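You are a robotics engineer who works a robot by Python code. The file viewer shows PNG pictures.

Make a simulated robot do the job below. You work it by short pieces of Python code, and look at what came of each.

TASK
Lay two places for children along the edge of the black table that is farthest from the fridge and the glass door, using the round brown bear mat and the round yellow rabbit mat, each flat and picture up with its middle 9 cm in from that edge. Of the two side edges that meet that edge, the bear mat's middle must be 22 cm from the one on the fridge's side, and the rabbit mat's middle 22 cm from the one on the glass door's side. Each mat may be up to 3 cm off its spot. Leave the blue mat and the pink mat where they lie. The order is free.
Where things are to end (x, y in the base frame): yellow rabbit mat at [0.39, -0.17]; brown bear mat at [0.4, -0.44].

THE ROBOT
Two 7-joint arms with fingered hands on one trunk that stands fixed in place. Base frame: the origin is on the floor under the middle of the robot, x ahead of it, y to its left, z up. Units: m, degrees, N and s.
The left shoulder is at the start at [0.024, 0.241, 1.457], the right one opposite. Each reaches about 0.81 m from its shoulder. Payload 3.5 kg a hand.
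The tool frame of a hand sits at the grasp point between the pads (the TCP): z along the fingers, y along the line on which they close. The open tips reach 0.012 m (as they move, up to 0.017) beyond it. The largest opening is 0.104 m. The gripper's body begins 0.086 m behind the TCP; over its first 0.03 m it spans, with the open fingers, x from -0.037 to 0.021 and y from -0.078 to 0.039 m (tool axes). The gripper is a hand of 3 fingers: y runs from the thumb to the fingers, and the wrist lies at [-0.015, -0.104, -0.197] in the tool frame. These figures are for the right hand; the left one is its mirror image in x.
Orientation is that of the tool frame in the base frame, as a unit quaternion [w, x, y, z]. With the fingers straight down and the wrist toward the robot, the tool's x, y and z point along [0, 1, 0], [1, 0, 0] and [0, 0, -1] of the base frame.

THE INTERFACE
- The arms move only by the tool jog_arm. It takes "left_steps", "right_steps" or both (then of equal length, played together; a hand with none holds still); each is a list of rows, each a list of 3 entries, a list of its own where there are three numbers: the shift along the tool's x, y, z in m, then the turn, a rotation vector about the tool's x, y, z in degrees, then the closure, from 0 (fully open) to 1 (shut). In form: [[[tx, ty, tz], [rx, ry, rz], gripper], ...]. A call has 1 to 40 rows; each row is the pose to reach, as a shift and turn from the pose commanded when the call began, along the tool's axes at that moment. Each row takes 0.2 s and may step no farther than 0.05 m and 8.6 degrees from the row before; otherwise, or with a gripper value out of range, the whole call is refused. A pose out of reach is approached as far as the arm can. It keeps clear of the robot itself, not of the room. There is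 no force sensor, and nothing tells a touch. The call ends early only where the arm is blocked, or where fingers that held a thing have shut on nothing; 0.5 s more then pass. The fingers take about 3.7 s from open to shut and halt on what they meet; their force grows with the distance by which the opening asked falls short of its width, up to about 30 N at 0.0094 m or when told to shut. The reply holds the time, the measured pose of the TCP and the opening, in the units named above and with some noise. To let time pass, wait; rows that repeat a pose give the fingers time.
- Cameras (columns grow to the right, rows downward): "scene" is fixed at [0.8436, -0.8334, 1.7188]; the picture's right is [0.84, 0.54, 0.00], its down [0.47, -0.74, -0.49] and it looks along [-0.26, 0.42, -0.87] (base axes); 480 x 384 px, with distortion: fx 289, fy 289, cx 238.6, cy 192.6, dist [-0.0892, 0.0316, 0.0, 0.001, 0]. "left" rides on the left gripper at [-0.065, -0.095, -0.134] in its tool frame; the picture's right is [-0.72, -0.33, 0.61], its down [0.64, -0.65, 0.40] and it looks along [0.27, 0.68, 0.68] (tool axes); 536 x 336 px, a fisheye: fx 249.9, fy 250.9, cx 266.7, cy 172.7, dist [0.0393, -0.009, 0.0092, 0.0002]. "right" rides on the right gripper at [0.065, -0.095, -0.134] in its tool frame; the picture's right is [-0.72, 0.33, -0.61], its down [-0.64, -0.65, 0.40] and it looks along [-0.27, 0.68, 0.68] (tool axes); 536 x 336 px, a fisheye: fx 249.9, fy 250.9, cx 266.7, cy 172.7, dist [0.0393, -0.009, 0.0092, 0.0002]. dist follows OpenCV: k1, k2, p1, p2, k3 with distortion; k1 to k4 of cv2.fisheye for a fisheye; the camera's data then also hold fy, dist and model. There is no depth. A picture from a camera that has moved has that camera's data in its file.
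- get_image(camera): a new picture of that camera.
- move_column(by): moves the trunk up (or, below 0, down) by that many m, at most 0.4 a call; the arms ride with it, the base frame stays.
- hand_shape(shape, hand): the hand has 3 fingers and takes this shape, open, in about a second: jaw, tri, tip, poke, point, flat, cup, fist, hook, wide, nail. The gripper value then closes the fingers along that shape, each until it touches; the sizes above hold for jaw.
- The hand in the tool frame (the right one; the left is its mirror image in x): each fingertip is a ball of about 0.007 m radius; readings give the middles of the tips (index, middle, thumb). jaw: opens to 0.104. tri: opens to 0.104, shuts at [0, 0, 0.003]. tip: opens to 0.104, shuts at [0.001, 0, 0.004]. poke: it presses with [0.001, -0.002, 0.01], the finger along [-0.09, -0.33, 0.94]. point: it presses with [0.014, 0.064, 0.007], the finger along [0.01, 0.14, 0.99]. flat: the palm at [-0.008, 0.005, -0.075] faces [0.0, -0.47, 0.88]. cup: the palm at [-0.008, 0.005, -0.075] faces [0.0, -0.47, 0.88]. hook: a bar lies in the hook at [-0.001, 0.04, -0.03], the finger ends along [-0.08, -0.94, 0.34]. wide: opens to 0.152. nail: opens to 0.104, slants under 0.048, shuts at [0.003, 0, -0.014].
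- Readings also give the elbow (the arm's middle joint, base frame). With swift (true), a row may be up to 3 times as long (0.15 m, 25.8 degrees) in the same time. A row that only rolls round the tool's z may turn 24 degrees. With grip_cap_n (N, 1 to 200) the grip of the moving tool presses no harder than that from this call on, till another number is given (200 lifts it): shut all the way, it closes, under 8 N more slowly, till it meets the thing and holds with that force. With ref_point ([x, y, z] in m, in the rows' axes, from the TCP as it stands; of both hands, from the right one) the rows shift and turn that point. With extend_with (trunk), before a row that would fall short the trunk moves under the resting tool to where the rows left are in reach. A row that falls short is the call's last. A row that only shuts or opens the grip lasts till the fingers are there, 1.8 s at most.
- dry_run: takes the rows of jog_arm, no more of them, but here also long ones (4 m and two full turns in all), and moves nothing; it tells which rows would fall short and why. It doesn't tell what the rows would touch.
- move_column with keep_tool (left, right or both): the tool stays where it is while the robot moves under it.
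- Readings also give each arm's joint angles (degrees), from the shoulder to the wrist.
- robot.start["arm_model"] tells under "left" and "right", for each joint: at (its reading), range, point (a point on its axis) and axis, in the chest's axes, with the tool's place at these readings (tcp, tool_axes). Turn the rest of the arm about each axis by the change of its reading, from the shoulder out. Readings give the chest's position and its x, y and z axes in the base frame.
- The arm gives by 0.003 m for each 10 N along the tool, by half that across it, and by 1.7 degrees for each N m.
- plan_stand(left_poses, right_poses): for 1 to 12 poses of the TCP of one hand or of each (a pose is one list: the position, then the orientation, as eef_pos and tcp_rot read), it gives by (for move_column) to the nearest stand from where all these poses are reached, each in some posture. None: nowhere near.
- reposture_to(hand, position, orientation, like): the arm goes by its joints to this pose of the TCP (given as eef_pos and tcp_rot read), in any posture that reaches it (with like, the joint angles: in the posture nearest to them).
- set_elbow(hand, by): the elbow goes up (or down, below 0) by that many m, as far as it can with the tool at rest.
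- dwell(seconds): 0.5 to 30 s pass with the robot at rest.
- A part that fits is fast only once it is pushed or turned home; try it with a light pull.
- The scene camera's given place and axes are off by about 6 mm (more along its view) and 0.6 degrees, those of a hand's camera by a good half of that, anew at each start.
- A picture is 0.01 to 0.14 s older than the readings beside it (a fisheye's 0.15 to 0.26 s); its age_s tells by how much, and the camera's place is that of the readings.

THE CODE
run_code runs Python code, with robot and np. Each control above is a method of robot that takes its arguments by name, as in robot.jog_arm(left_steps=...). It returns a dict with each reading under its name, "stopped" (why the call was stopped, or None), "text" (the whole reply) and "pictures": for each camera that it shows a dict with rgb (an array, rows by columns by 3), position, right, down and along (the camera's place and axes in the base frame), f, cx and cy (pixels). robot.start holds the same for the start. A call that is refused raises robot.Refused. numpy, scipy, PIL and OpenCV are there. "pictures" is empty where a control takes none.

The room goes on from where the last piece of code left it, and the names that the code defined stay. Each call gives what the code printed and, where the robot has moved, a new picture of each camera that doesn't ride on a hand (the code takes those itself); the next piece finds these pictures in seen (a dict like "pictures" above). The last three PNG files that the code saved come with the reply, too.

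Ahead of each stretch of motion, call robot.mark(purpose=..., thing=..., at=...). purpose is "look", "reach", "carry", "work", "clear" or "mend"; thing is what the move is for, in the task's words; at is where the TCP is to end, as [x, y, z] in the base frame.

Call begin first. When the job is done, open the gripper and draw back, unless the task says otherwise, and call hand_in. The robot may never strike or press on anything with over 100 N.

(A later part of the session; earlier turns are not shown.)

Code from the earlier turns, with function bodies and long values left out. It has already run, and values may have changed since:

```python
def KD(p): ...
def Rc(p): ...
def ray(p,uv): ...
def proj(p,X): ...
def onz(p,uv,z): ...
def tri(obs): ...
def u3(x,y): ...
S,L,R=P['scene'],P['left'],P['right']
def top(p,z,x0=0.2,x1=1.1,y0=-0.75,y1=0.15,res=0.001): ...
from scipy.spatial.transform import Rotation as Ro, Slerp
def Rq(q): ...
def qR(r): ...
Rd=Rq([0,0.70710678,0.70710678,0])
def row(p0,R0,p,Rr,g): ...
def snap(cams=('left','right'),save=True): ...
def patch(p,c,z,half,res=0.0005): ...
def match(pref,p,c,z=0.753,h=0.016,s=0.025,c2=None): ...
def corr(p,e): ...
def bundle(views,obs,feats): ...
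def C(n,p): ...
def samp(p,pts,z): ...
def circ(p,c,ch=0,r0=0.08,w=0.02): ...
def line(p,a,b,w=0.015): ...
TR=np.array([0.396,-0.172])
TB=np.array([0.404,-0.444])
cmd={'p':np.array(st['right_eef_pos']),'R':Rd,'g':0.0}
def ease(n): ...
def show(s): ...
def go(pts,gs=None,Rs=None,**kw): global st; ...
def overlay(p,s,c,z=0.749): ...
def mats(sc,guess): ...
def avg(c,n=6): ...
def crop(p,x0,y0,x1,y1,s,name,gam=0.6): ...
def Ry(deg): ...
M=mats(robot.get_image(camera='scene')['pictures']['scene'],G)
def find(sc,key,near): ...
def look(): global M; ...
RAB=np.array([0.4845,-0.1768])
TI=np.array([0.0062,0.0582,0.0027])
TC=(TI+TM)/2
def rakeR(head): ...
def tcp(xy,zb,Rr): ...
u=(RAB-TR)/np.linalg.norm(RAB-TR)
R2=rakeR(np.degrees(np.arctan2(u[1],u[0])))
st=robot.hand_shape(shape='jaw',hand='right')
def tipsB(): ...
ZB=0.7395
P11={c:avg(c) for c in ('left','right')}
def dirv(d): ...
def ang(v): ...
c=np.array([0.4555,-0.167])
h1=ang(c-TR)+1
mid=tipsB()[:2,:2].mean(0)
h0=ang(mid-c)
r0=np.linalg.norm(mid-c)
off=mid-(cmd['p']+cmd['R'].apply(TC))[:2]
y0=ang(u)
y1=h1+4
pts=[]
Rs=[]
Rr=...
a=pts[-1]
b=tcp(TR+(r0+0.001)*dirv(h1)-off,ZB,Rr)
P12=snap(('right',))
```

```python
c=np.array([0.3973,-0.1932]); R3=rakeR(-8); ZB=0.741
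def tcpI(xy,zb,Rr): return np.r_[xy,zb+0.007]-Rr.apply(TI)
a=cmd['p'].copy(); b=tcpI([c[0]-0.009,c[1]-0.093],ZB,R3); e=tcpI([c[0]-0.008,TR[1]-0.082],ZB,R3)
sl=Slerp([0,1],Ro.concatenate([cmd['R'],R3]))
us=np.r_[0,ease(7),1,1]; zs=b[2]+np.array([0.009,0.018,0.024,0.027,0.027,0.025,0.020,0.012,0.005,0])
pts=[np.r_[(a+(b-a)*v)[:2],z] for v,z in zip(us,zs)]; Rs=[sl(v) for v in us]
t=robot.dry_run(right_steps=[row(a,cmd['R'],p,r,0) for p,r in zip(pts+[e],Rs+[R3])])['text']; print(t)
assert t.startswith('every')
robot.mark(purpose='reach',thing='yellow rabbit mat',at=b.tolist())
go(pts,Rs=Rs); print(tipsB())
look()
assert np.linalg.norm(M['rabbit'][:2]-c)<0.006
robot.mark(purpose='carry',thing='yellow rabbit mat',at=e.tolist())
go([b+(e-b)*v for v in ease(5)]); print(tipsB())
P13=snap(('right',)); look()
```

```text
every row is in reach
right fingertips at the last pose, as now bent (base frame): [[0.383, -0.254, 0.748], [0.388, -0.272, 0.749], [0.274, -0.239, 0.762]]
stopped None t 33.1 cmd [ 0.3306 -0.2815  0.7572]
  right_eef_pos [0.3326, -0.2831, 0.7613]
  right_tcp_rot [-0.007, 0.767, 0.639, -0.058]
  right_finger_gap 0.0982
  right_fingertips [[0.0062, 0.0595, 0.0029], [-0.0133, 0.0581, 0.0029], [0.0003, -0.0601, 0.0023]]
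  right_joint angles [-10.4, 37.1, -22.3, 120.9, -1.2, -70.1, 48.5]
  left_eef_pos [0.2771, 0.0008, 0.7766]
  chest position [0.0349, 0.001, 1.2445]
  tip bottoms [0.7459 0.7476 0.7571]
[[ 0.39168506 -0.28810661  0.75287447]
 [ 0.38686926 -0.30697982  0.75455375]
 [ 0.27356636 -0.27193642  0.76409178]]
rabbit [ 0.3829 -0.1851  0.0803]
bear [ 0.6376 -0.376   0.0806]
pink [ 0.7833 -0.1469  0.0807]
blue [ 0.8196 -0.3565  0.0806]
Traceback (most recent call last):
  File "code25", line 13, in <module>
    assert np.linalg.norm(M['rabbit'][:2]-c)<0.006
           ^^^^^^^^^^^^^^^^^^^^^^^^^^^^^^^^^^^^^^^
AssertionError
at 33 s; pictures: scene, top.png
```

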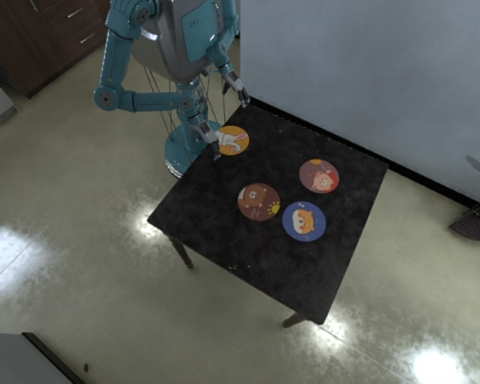

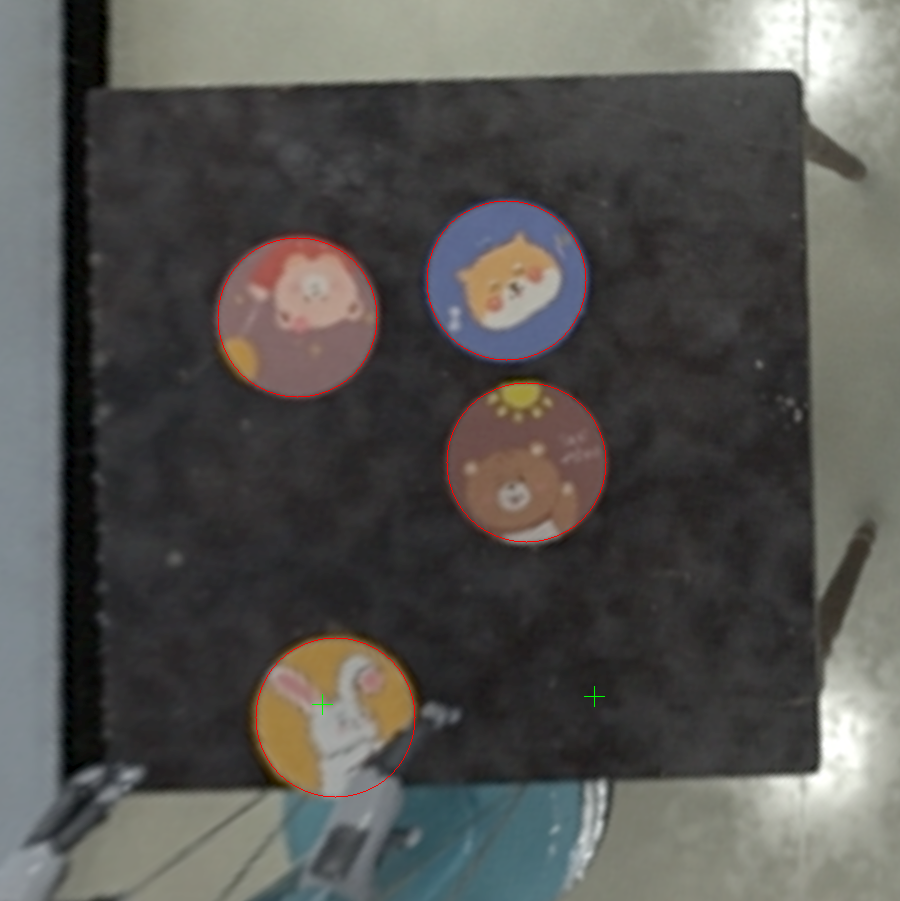

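```python
c=np.array([0.383,-0.1853]); ZB2=0.7425
n=dirv(-124); nail=0.004*dirv(-10)
a=cmd['p'].copy(); b=tcpI(c+0.092*n-nail,ZB2,R3); e=b+np.r_[0.029*dirv(50),0]
us=[0,0.16,0.5,0.84,1,1]; zs=b[2]+np.array([0.007,0.012,0.014,0.011,0.005,0])
pts=[np.r_[(a+(b-a)*v)[:2]+[0,-0.005*np.sin(np.pi*v)],z] for v,z in zip(us,zs)]
t=robot.dry_run(right_steps=[row(a,R3,p,R3,0) for p in pts+[e]])['text']; print(t)
assert t.startswith('every')
robot.mark(purpose='mend',thing='yellow rabbit mat',at=e.tolist())
go(pts+[b+(e-b)*v for v in ease(6)]); print(tipsB())
P13=snap(('right',)); look()
print(circ(C('R',P13['right']),M['rabbit'][:2],w=0.008))
```

```text
every row is in reach
right fingertips at the last pose, as now bent (base frame): [[0.348, -0.24, 0.75], [0.344, -0.257, 0.751], [0.231, -0.224, 0.764]]
stopped None t 35.7 cmd [ 0.2886 -0.234   0.7587]
  right_eef_pos [0.2917, -0.2359, 0.7609]
  right_tcp_rot [-0.008, 0.768, 0.638, -0.061]
  right_finger_gap 0.1037
  right_fingertips [[0.0055, 0.0582, 0.0033], [-0.0111, 0.0593, 0.0035], [0.0003, -0.0601, 0.0023]]
  right_joint angles [-15.5, 31.1, -27.1, 126.3, -12.1, -74.8, 50.6]
  left_eef_pos [0.2771, 0.0007, 0.7766]
  chest position [0.0352, 0.0007, 1.2445]
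  tip bottoms [0.7449 0.746  0.757 ]
[[ 0.34928203 -0.24156805  0.75192429]
 [ 0.34736595 -0.25805914  0.75301172]
 [ 0.23271586 -0.22455902  0.76400529]]
rabbit [ 0.3936 -0.1684  0.0801]
bear [ 0.6374 -0.3759  0.0807]
pink [ 0.7832 -0.1468  0.0807]
blue [ 0.8195 -0.3565  0.0806]
[ 0.3951 -0.1714  0.0806]
at 36 s; pictures: scene, right.png, top.png
```

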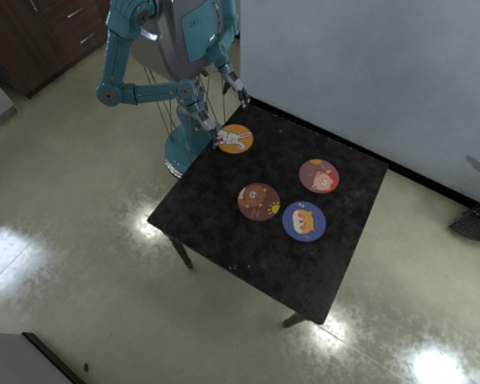

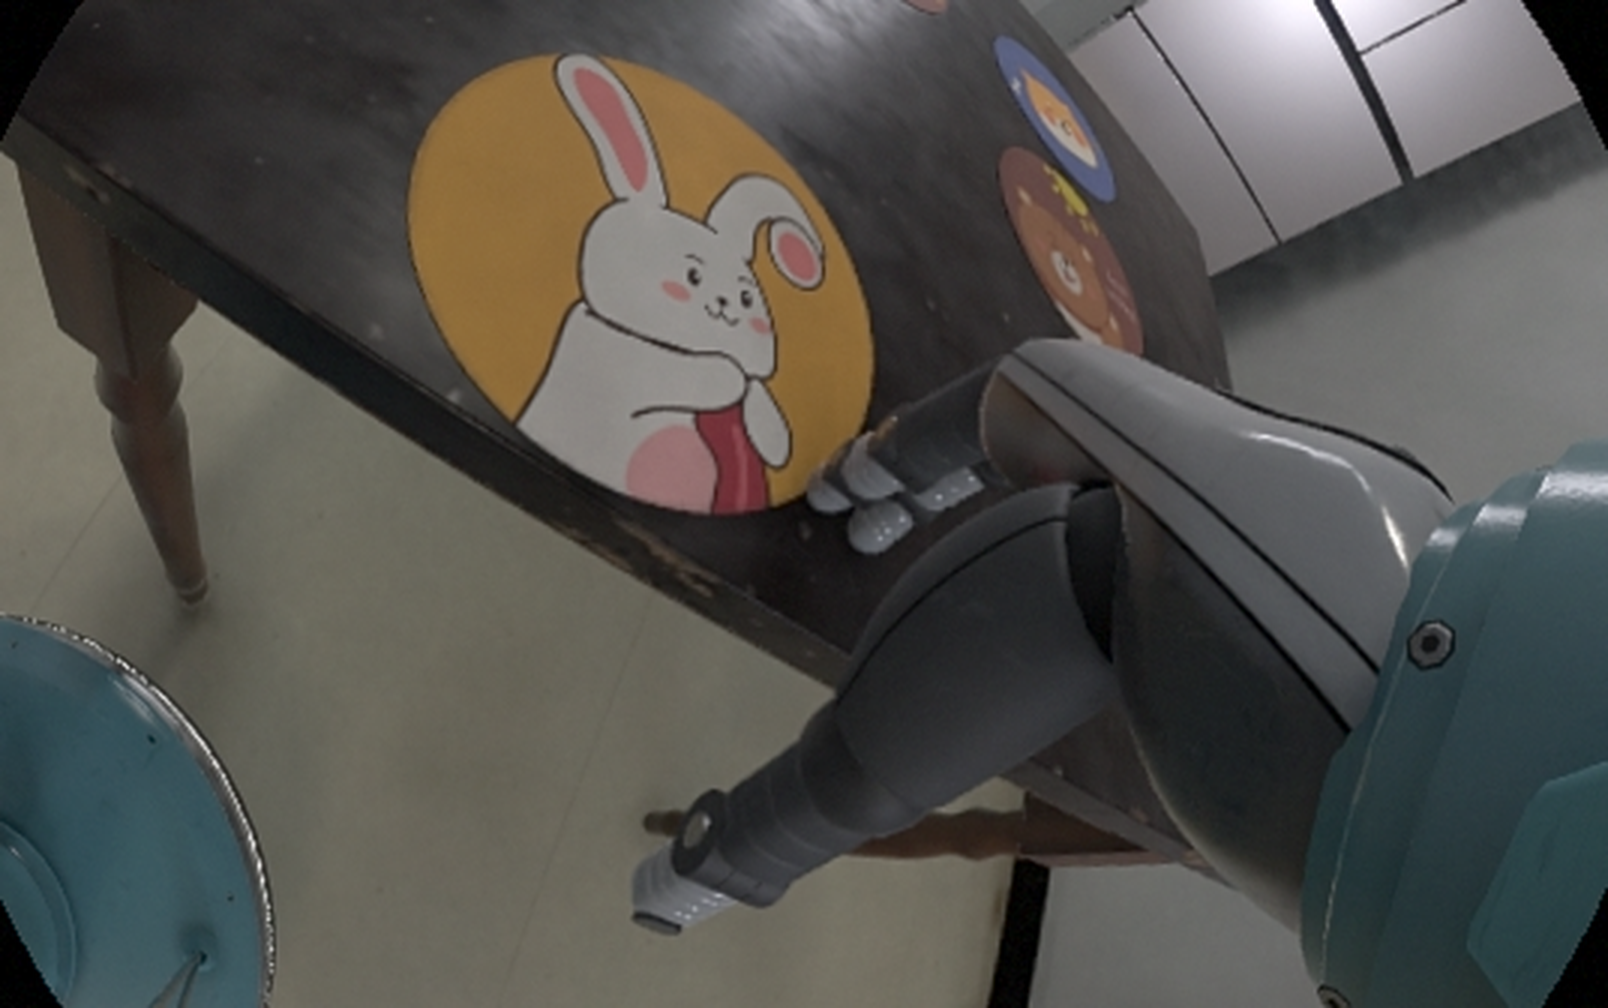

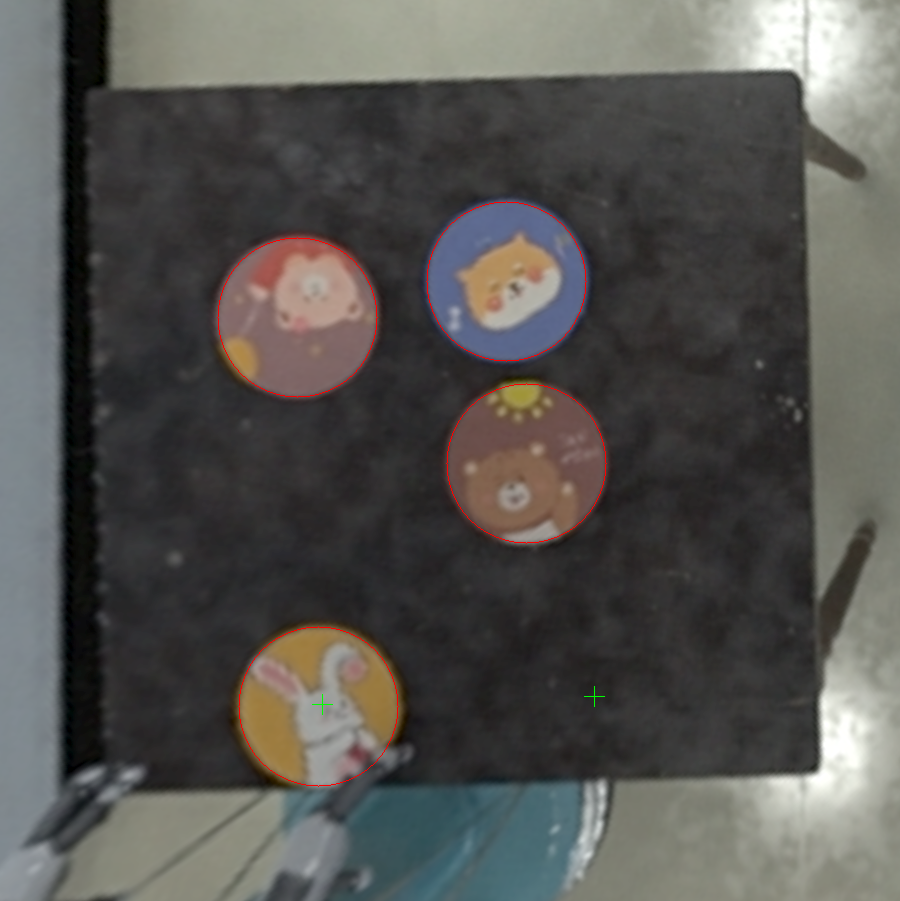

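```python
BEAR=np.array([0.6375,-0.3762]); hb=ang(BEAR-TB); R4=rakeR(hb+4.5); print(hb)
dn=tcp(BEAR+0.082*dirv(hb),0.742,R4)
print(dn,robot.plan_stand(right_poses=[dn.tolist()+qR(R4),tcp(TB+0.07*dirv(hb),0.742,R4).tolist()+qR(R4)])['text'])
for dz in [0,0.08,0.1,0.12,0.14,0.16]:
    print(dz,robot.dry_run(right_steps=[row(cmd['p'],cmd['R'],dn+[0,0,dz],R4,0)])['text'].split('\n')[0])
lp=np.array(st['left_eef_pos']); lR=Rq(st['left_tcp_rot'])
print(robot.dry_run(left_steps=[row(lp,lR,[0.31,0.05,0.92],Rd,0)])['text'])
```

```text
16.191396267327452
[ 0.66034893 -0.36880668  0.75835862] by: -0.3
0 right hand would fall short: row 1 (row 1: the arm is stretched; short by 0.034 m and 2.0 degrees; the last pose is in reach with the trunk moved by -0.15 m; with extend_with the robot looks for a place from which the rows are in reach)
0.08 every row is in reach
0.1 every row is in reach
0.12 every row is in reach
0.14 every row is in reach
0.16 every row is in reach
left hand would fall short: row 1 (row 1: the arm would meet the robot's body; short by 0.155 m and 4.0 degrees; the last pose is in reach with the trunk moved by 0.05 m; with extend_with the robot looks for a place from which the rows are in reach)
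left fingertips at the last pose, as now bent (base frame): [[0.369, 0.043, 0.918], [0.37, 0.06, 0.917], [0.252, 0.049, 0.919]]
at 36 s; pictures: scene
```

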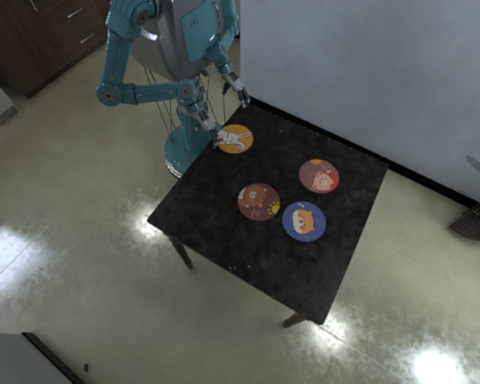

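```python
for tgt in [[0.34,0.05,0.90],[0.36,0.08,0.90],[0.33,0.12,0.90],[0.38,0.03,0.90],[0.36,0.14,0.90]]:
    for nm,Rr in (('same',lR),('down',Rd)):
        print(tgt,nm,robot.dry_run(left_steps=[row(lp,lR,tgt,Rr,0)])['text'].split('\n')[0])
    print(' via',robot.dry_run(left_steps=[row(lp,lR,lp+[0.025,0.015,0.012],lR,0),row(lp,lR,tgt,Rd,0)])['text'].split('\n')[0])
print('wall foot',onz(C('S',S),[u3(720,298),u3(1300,570)],0))
```

```text
[0.34, 0.05, 0.9] same every row is in reach
[0.34, 0.05, 0.9] down left hand would fall short: row 1 (row 1: the arm would meet the robot's body; short by 0.132 m and 3.0 degrees; another posture of the arm reaches the last pose; with extend_with the robot looks for a place from which the rows are in reach)
 via every row is in reach
[0.36, 0.08, 0.9] same every row is in reach
[0.36, 0.08, 0.9] down every row is in reach
 via every row is in reach
[0.33, 0.12, 0.9] same every row is in reach
[0.33, 0.12, 0.9] down left hand would fall short: row 1 (row 1: the arm would meet the robot's body; short by 0.164 m and 4.0 degrees; another posture of the arm reaches the last pose; with extend_with the robot looks for a place from which the rows are in reach)
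 via every row is in reach
[0.38, 0.03, 0.9] same every row is in reach
[0.38, 0.03, 0.9] down every row is in reach
 via every row is in reach
[0.36, 0.14, 0.9] same every row is in reach
[0.36, 0.14, 0.9] down every row is in reach
 via every row is in reach
wall foot [[-1.41881075e-01  7.22383994e-01 -2.22044605e-16]
 [ 1.48059217e+00  7.16379608e-01  0.00000000e+00]]
at 36 s; pictures: scene
```

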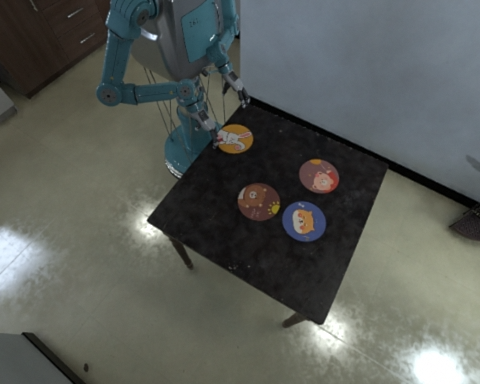

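```python
a=cmd['p'].copy(); b=dn+[0,0,0.09+0.028]
c1=a+[0.0,-0.06,0.06]; c2=b-[0.10,0,0]
us=ease(14); pts=[(1-v)**3*a+3*v*(1-v)**2*c1+3*v*v*(1-v)*c2+v**3*b for v in us]
sl=Slerp([0,1],Ro.concatenate([cmd['R'],R4])); Rs=[sl(v*v*(3-2*v)) for v in us]
lt=np.array([0.35,0.07,0.91]); lrows=[row(lp,lR,lp+(lt-lp)*v,lR,0) for v in us]
print(np.linalg.norm(np.diff([a]+pts,axis=0),axis=1).max())
if np.linalg.norm(np.diff([a]+pts,axis=0),axis=1).max()>0.049:
    us=ease(17); pts=[(1-v)**3*a+3*v*(1-v)**2*c1+3*v*v*(1-v)*c2+v**3*b for v in us]
    Rs=[sl(v*v*(3-2*v)) for v in us]; lrows=[row(lp,lR,lp+(lt-lp)*v,lR,0) for v in us]
t=robot.dry_run(right_steps=[row(a,cmd['R'],p,r,0) for p,r in zip(pts,Rs)],left_steps=lrows)['text']; print(t)
assert t.startswith('every')
robot.mark(purpose='reach',thing='brown bear mat',at=(b-[0,0,0.09]).tolist())
go(pts,Rs=Rs,left_steps=lrows)
assert st['stopped'] is None and st['left_eef_pos'][2]>0.89 and st['right_eef_pos'][2]>0.868
st=robot.move_column(by=-0.09); cmd['p']=cmd['p']-[0,0,0.09]; show(st); print(tipsB()); print(qR(R4))
P14=snap(('right',)); look()
print(circ(C('R',P14['right']),M['bear'][:2],w=0.008))
```

```text
0.05629189217731408
every row is in reach
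left fingertips at the last pose, as now bent (base frame): [[0.409, 0.063, 0.904], [0.41, 0.08, 0.903], [0.292, 0.069, 0.913]]
right fingertips at the last pose, as now bent (base frame): [[0.715, -0.346, 0.868], [0.722, -0.361, 0.868], [0.605, -0.388, 0.881]]
stopped None t 39.4 cmd [ 0.6603 -0.3688  0.8764]
  right_eef_pos [0.6622, -0.3699, 0.8769]
  right_tcp_rot [0.0, 0.585, 0.809, -0.065]
  right_finger_gap 0.1035
  right_fingertips [[0.0055, 0.0582, 0.0033], [-0.011, 0.0588, 0.0047], [0.0003, -0.0601, 0.0023]]
  right_joint angles [64.6, 24.0, -28.8, 33.2, 47.0, -58.1, -28.5]
  left_eef_pos [0.3507, 0.0706, 0.9116]
  chest position [0.0357, 0.0006, 1.2447]
  tip bottoms [0.8601 0.8599 0.8739]
stopped None t 41.1 cmd [ 0.6603 -0.3688  0.7864]
  right_eef_pos [0.661, -0.369, 0.7887]
  right_tcp_rot [0.001, 0.585, 0.808, -0.065]
  right_finger_gap 0.1035
  right_fingertips [[0.0055, 0.0582, 0.0033], [-0.011, 0.0588, 0.0047], [0.0003, -0.0601, 0.0023]]
  right_joint angles [57.9, 25.7, -17.1, 51.8, 38.2, -66.5, -24.3]
  left_eef_pos [0.3513, 0.0692, 0.8231]
  chest position [0.0607, 0.0007, 1.1547]
  tip bottoms [0.772  0.7718 0.7856]
[[ 0.7140865  -0.34630283  0.77895108]
 [ 0.71974871 -0.36187463  0.77878292]
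 [ 0.60387126 -0.38738885  0.792643  ]]
[np.float64(0.001038694790705813), np.float64(0.5841353373764138), np.float64(0.8090203741334464), np.float64(-0.06535183989952996)]
rabbit [ 0.3935 -0.1683  0.0802]
bear [ 0.6377 -0.376   0.0806]
pink [ 0.7832 -0.1468  0.0807]
blue [ 0.8196 -0.3565  0.0806]
[ 0.6377 -0.3754  0.0818]
at 41 s; pictures: scene, right.png, top.png
```

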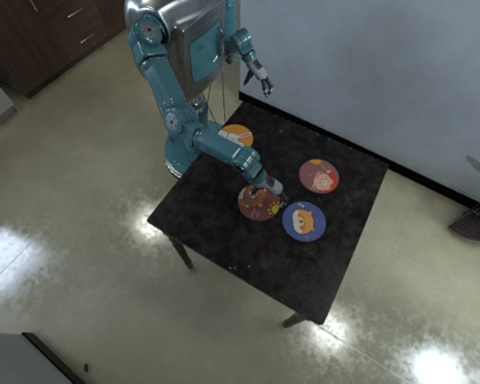

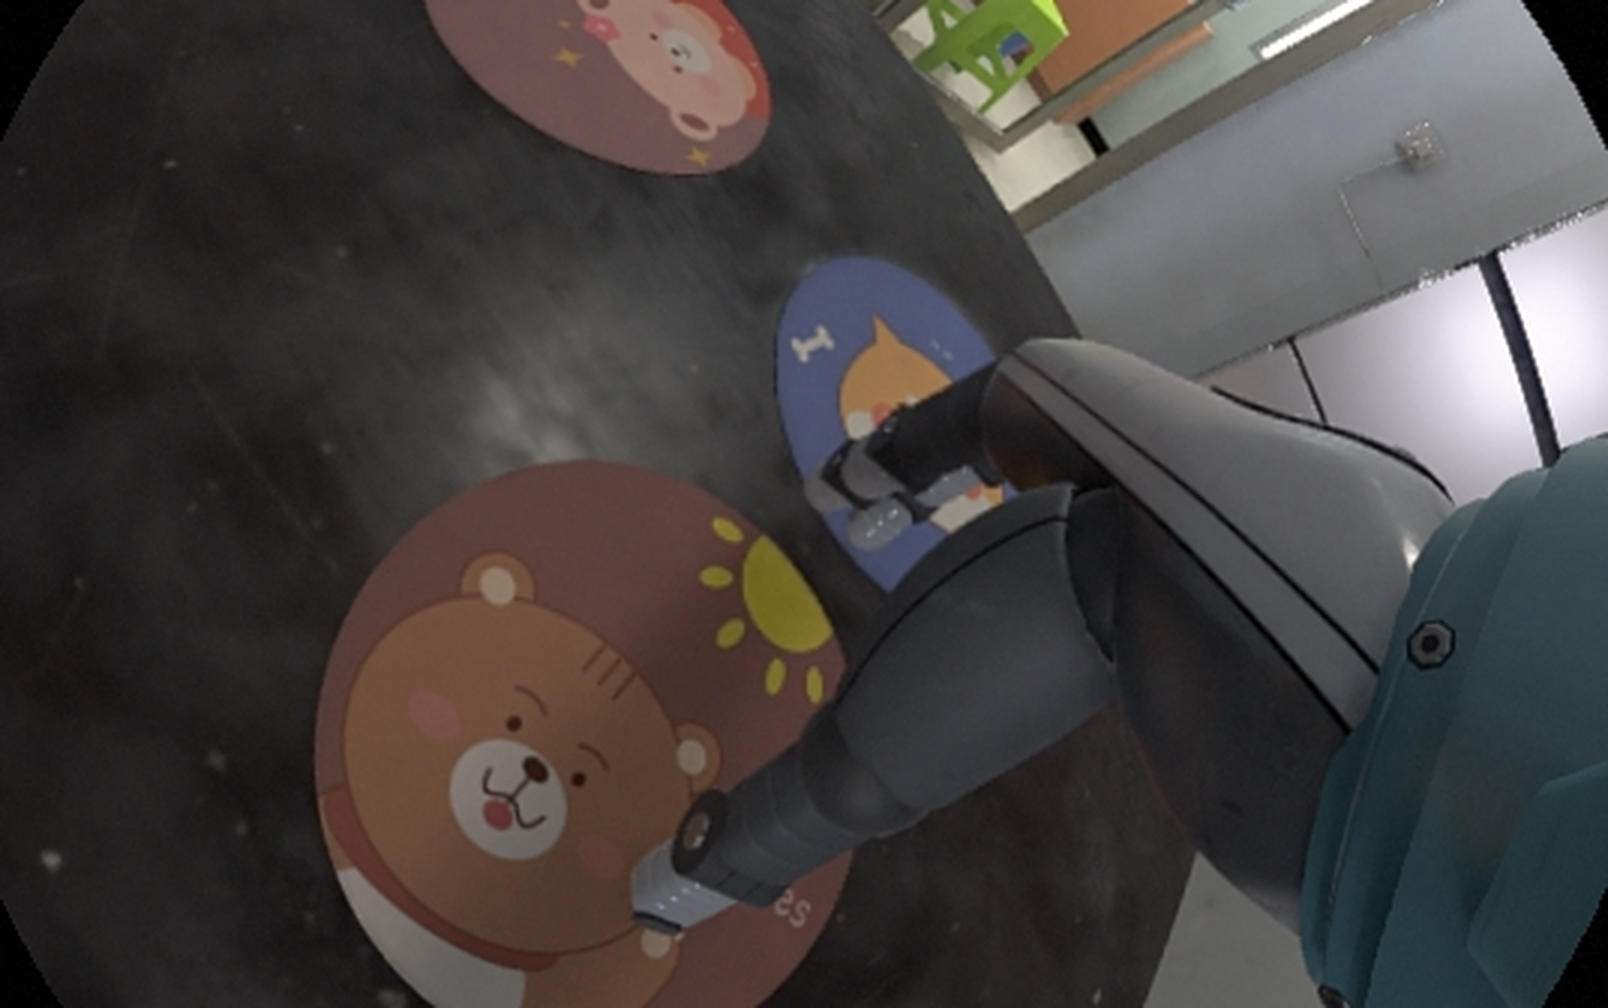

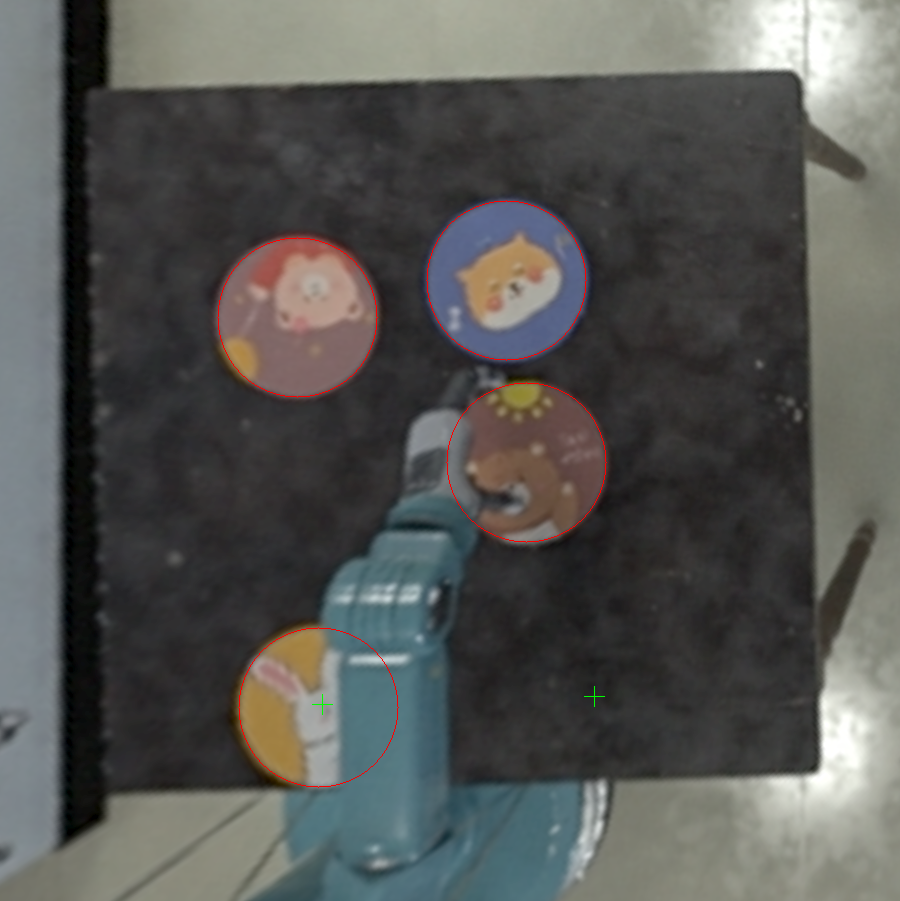

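```python
cmd['p']=np.array([0.6612,-0.3693,0.7884]); ZB=0.7415
a=cmd['p'].copy(); b=tcp(BEAR+0.081*dirv(hb+0.5),ZB,R4); e=b-np.r_[0.06*dirv(hb),0]
robot.mark(purpose='reach',thing='brown bear mat',at=b.tolist())
go([a+(b-a)*v for v in [0.2,0.5,0.75,0.9,1]]); print(tipsB())
look()
assert np.linalg.norm(M['bear'][:2]-BEAR)<0.005
robot.mark(purpose='carry',thing='brown bear mat',at=tcp(TB+0.071*dirv(hb),ZB,R4).tolist())
go([b+(e-b)*v for v in ease(7)])
def state():
    global Pn
    Pn=snap(('right',)); look()
    ch=circ(C('R',Pn['right']),M['bear'][:2],w=0.008); c=(ch[:2]+M['bear'][:2])/2
    tp=tipsB()[:2,:2]; print('hand cam',ch,'tips',tp.round(4).tolist())
    print('angles',[round(ang(t-c),1) for t in tp],'radii',np.linalg.norm(tp-c,axis=1).round(4),'to goal',ang(c-TB),np.linalg.norm(c-TB))
    return c,tp
c,tp=state()
```

```text
stopped None t 42.6 cmd [ 0.6592 -0.3684  0.7579]
  right_eef_pos [0.6626, -0.3693, 0.7616]
  right_tcp_rot [0.008, 0.585, 0.809, -0.057]
  right_finger_gap 0.1024
  right_fingertips [[0.0055, 0.0582, 0.0033], [-0.0111, 0.0583, 0.0033], [0.0003, -0.0601, 0.0023]]
  right_joint angles [56.7, 24.5, -16.8, 47.9, 38.7, -61.1, -26.8]
  left_eef_pos [0.352, 0.0701, 0.8208]
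  chest position [0.0604, 0.001, 1.1547]
  tip bottoms [0.7461 0.7474 0.7573]
[[ 0.71582783 -0.34644684  0.75306118]
 [ 0.72115879 -0.36211289  0.75437479]
 [ 0.60544157 -0.38782478  0.7642715 ]]
rabbit [ 0.3938 -0.1685  0.0803]
bear [ 0.6373 -0.3764  0.0803]
pink [ 0.7832 -0.1469  0.0807]
blue [ 0.8197 -0.3565  0.0805]
stopped None t 44.5 cmd [ 0.6016 -0.3851  0.7579]
  right_eef_pos [0.6057, -0.3825, 0.7608]
  right_tcp_rot [0.011, 0.586, 0.808, -0.056]
  right_finger_gap 0.1011
  right_fingertips [[0.0055, 0.0582, 0.0033], [-0.0115, 0.0576, 0.003], [0.0003, -0.0601, 0.0023]]
  right_joint angles [42.0, 31.9, -12.8, 70.5, 40.7, -66.7, -20.5]
  left_eef_pos [0.3523, 0.0701, 0.8208]
  chest position [0.061, 0.0011, 1.1546]
  tip bottoms [0.7455 0.7473 0.7562]
rabbit [ 0.3937 -0.1684  0.0804]
bear [ 0.5906 -0.4023  0.08  ]
pink [ 0.7832 -0.1468  0.0807]
blue [ 0.8196 -0.3566  0.0806]
hand cam [ 0.5912 -0.4005  0.0807] tips [[0.659, -0.3598], [0.6638, -0.376]]
angles [np.float64(31.4), np.float64(19.2)] radii [0.0798 0.0772] to goal 12.840036178260071 0.1916934271173636
at 44 s; pictures: scene, right.png, top.png
```

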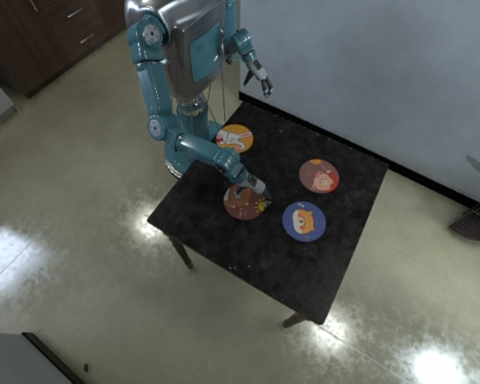

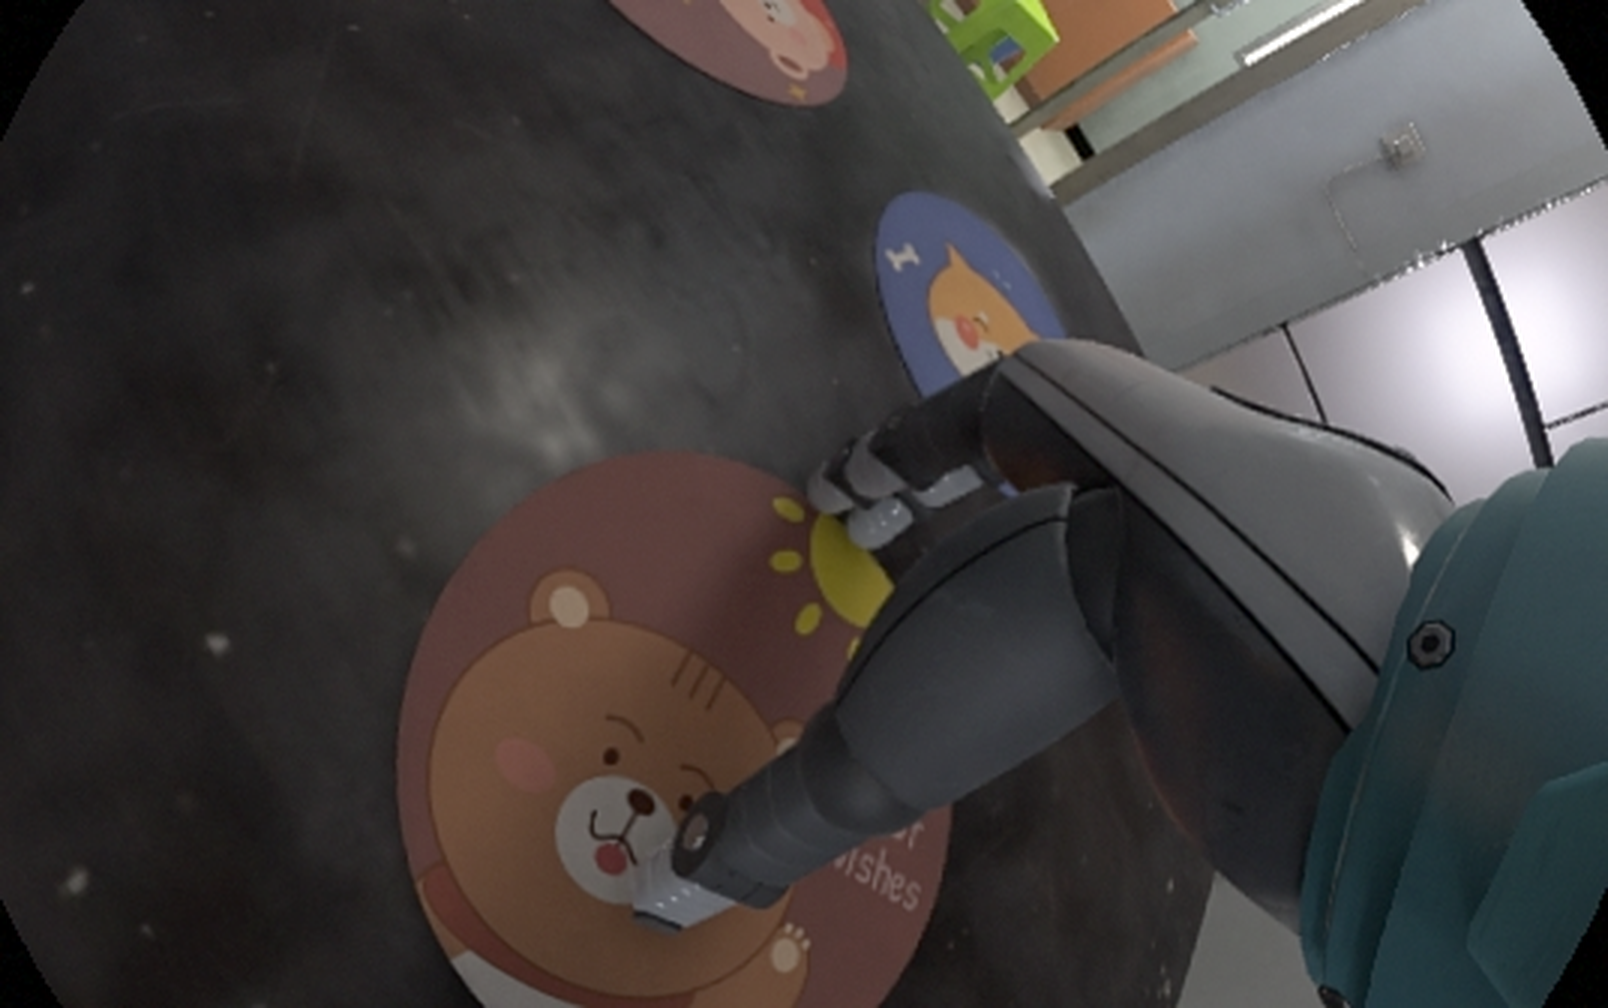

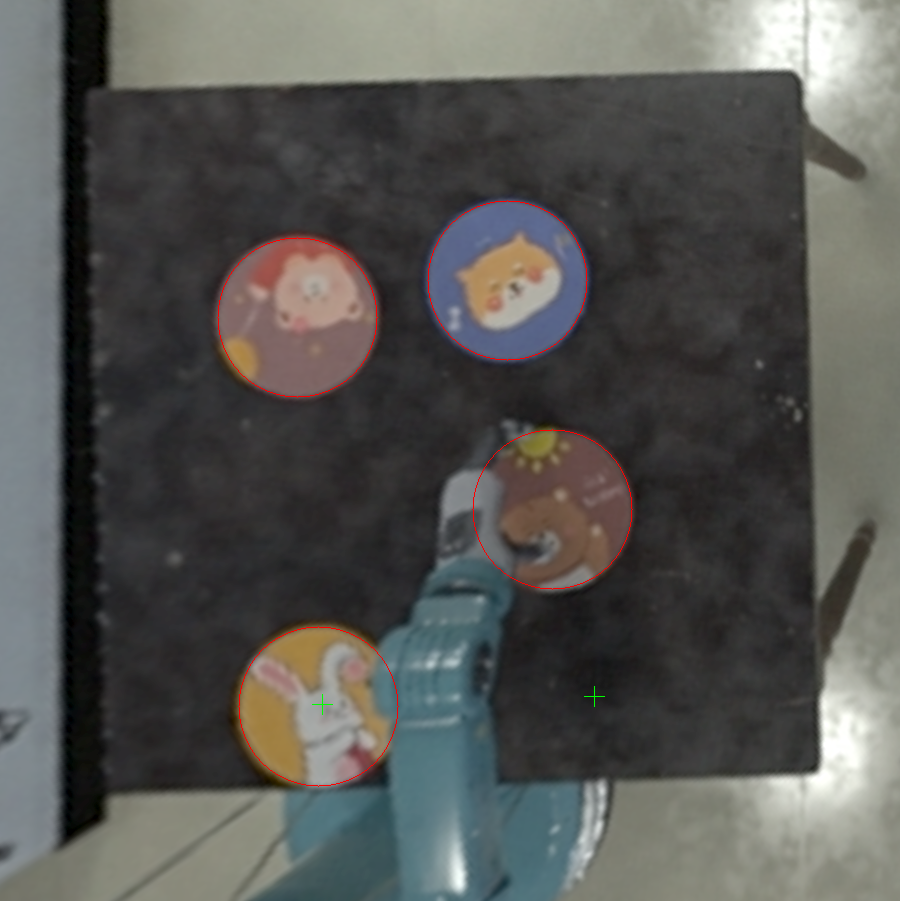

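```python
head=hb+4.5
def steer(c,tp,phi1,adv,head1,n,Lr=0.10,extra=0.0,psi=None):
    global head
    phi0=ang(tp[0]-c); p=(cmd['p']+cmd['R'].apply(TI))[:2]
    N=200; path=[p.copy()]; hs=[head]
    for i in range(N):
        v=(i+.5)/N; ph=phi0+(phi1-phi0)*(2*v-v*v); w=2-2*v
        p=p-dirv(ph)*adv/N+dirv(ph+90)*np.radians(phi1-phi0)*Lr*w/N
        path.append(p.copy()); hs.append(head+(head1-head)*(2*v-v*v))
    if extra>0:
        path.append(p-dirv(phi1 if psi is None else psi)*extra); hs.append(head1)
    path=np.array(path); s=np.r_[0,np.cumsum(np.linalg.norm(np.diff(path,axis=0),axis=1))]
    pts=[];Rs=[]
    for v in ease(n)*s[-1]:
        Rr=rakeR(np.interp(v,s,hs)); Rs.append(Rr); pts.append(tcpI([np.interp(v,s,path[:,0]),np.interp(v,s,path[:,1])],ZB,Rr))
    t=robot.dry_run(right_steps=[row(cmd['p'],cmd['R'],p,r,0) for p,r in zip(pts,Rs)])['text']
    assert t.startswith('every'),t
    go(pts,Rs=Rs); head=head1
ZB=0.742
steer(c,tp,7,0.032,-3,8)
c,tp=state()
```

```text
stopped None t 46.6 cmd [ 0.5798 -0.4101  0.7582]
  right_eef_pos [0.5839, -0.4087, 0.7614]
  right_tcp_rot [-0.001, 0.736, 0.675, -0.057]
  right_finger_gap 0.1011
  right_fingertips [[0.005, 0.0578, 0.0013], [-0.0116, 0.0609, 0.0044], [0.0003, -0.0601, 0.0023]]
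  right_joint angles [35.4, 31.9, -8.9, 80.2, 25.2, -70.7, 6.3]
  left_eef_pos [0.3522, 0.0702, 0.8209]
  chest position [0.0608, 0.0012, 1.1547]
  tip bottoms [0.7482 0.7462 0.7568]
rabbit [ 0.3939 -0.1687  0.0803]
bear [ 0.5665 -0.4183  0.0808]
pink [ 0.7833 -0.1468  0.0807]
blue [ 0.8195 -0.3565  0.0806]
hand cam [ 0.5666 -0.4202  0.0811] tips [[0.6416, -0.409], [0.643, -0.426]]
angles [np.float64(7.8), np.float64(-5.0)] radii [0.0757 0.0768] to goal 8.657409709969434 0.16442343202840642
at 47 s; pictures: scene, right.png, top.png
```

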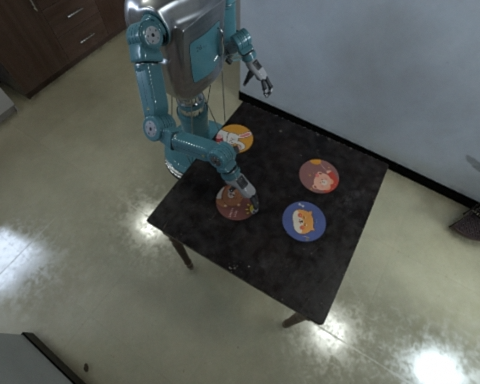

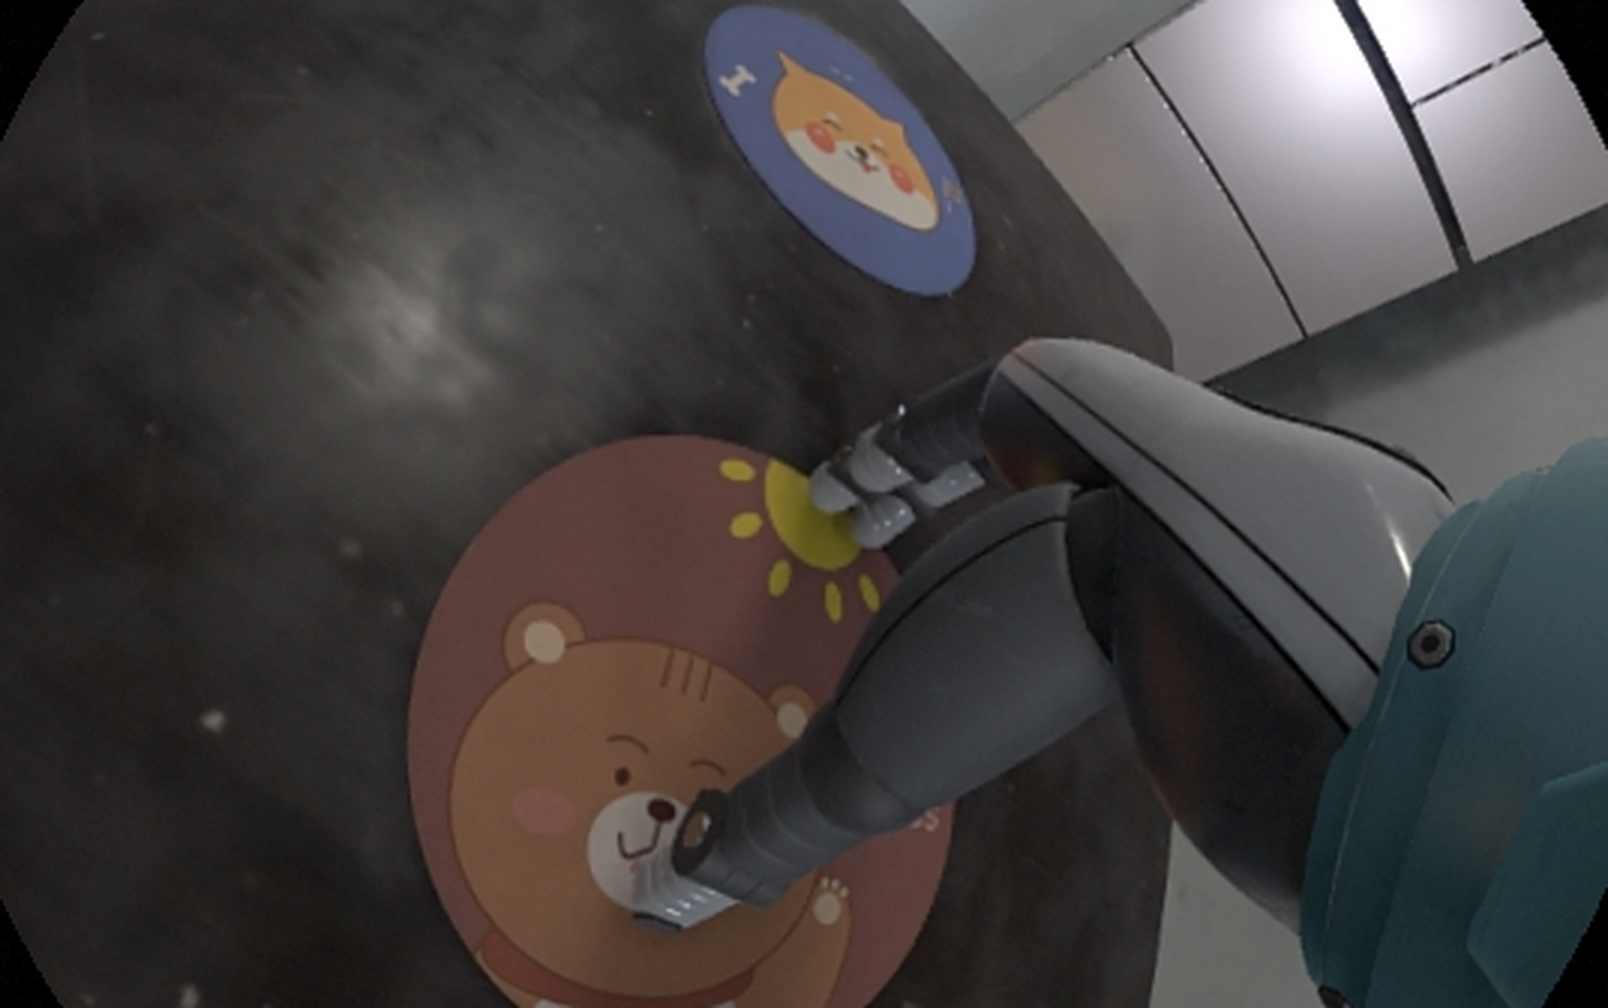

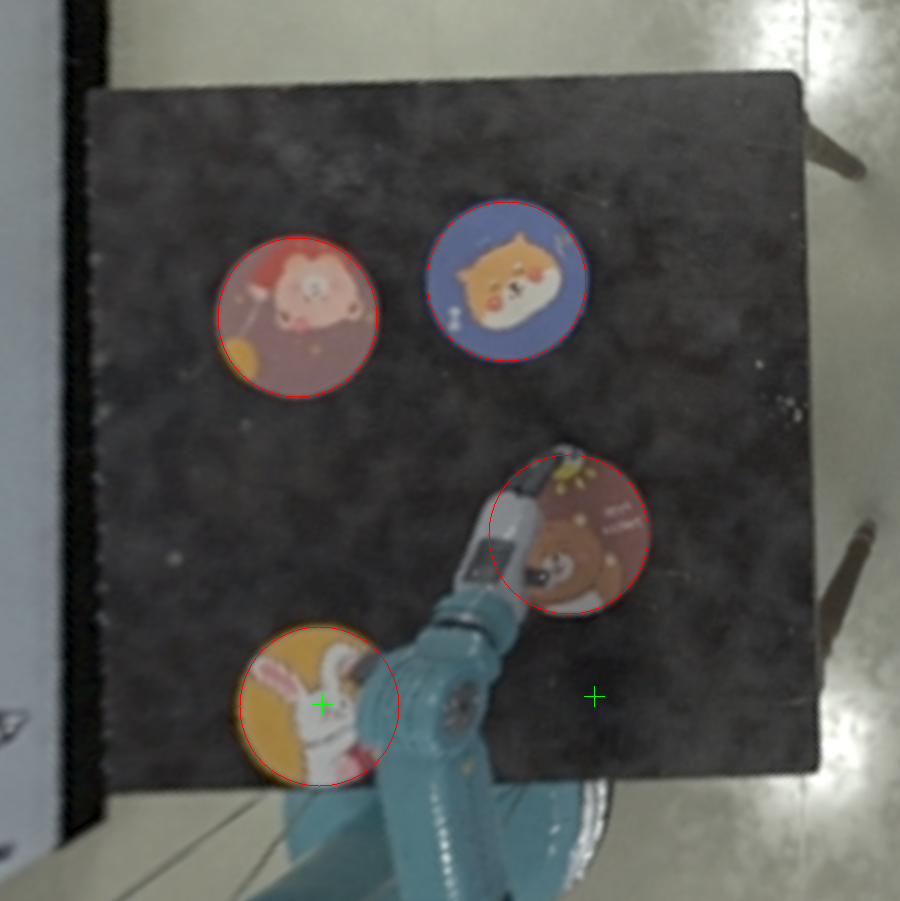

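```python
ZB=0.7408
steer(c,tp,ang(tp[0]-c),0.055,0,7)
c,tp=state()
```

```text
stopped None t 48.5 cmd [ 0.5254 -0.4206  0.757 ]
  right_eef_pos [0.5296, -0.4187, 0.7625]
  right_tcp_rot [0.0, 0.722, 0.69, -0.055]
  right_finger_gap 0.1003
  right_fingertips [[0.0061, 0.0514, 0.0042], [-0.0104, 0.0578, 0.0037], [0.0003, -0.0601, 0.0023]]
  right_joint angles [23.1, 37.1, -3.5, 93.5, 30.0, -72.0, 6.3]
  left_eef_pos [0.3524, 0.0702, 0.8208]
  chest position [0.061, 0.0011, 1.1546]
  tip bottoms [0.7469 0.7483 0.7577]
rabbit [ 0.3936 -0.1686  0.0804]
bear [ 0.5113 -0.4274  0.0812]
pink [ 0.7832 -0.1467  0.0807]
blue [ 0.8196 -0.3565  0.0805]
hand cam [ 0.5093 -0.4277  0.0806] tips [[0.5807, -0.4154], [0.5864, -0.4321]]
angles [np.float64(9.8), np.float64(-3.4)] radii [0.0715 0.0763] to goal 8.796784050621275 0.1075652941240807
at 48 s; pictures: scene, right.png, top.png
```

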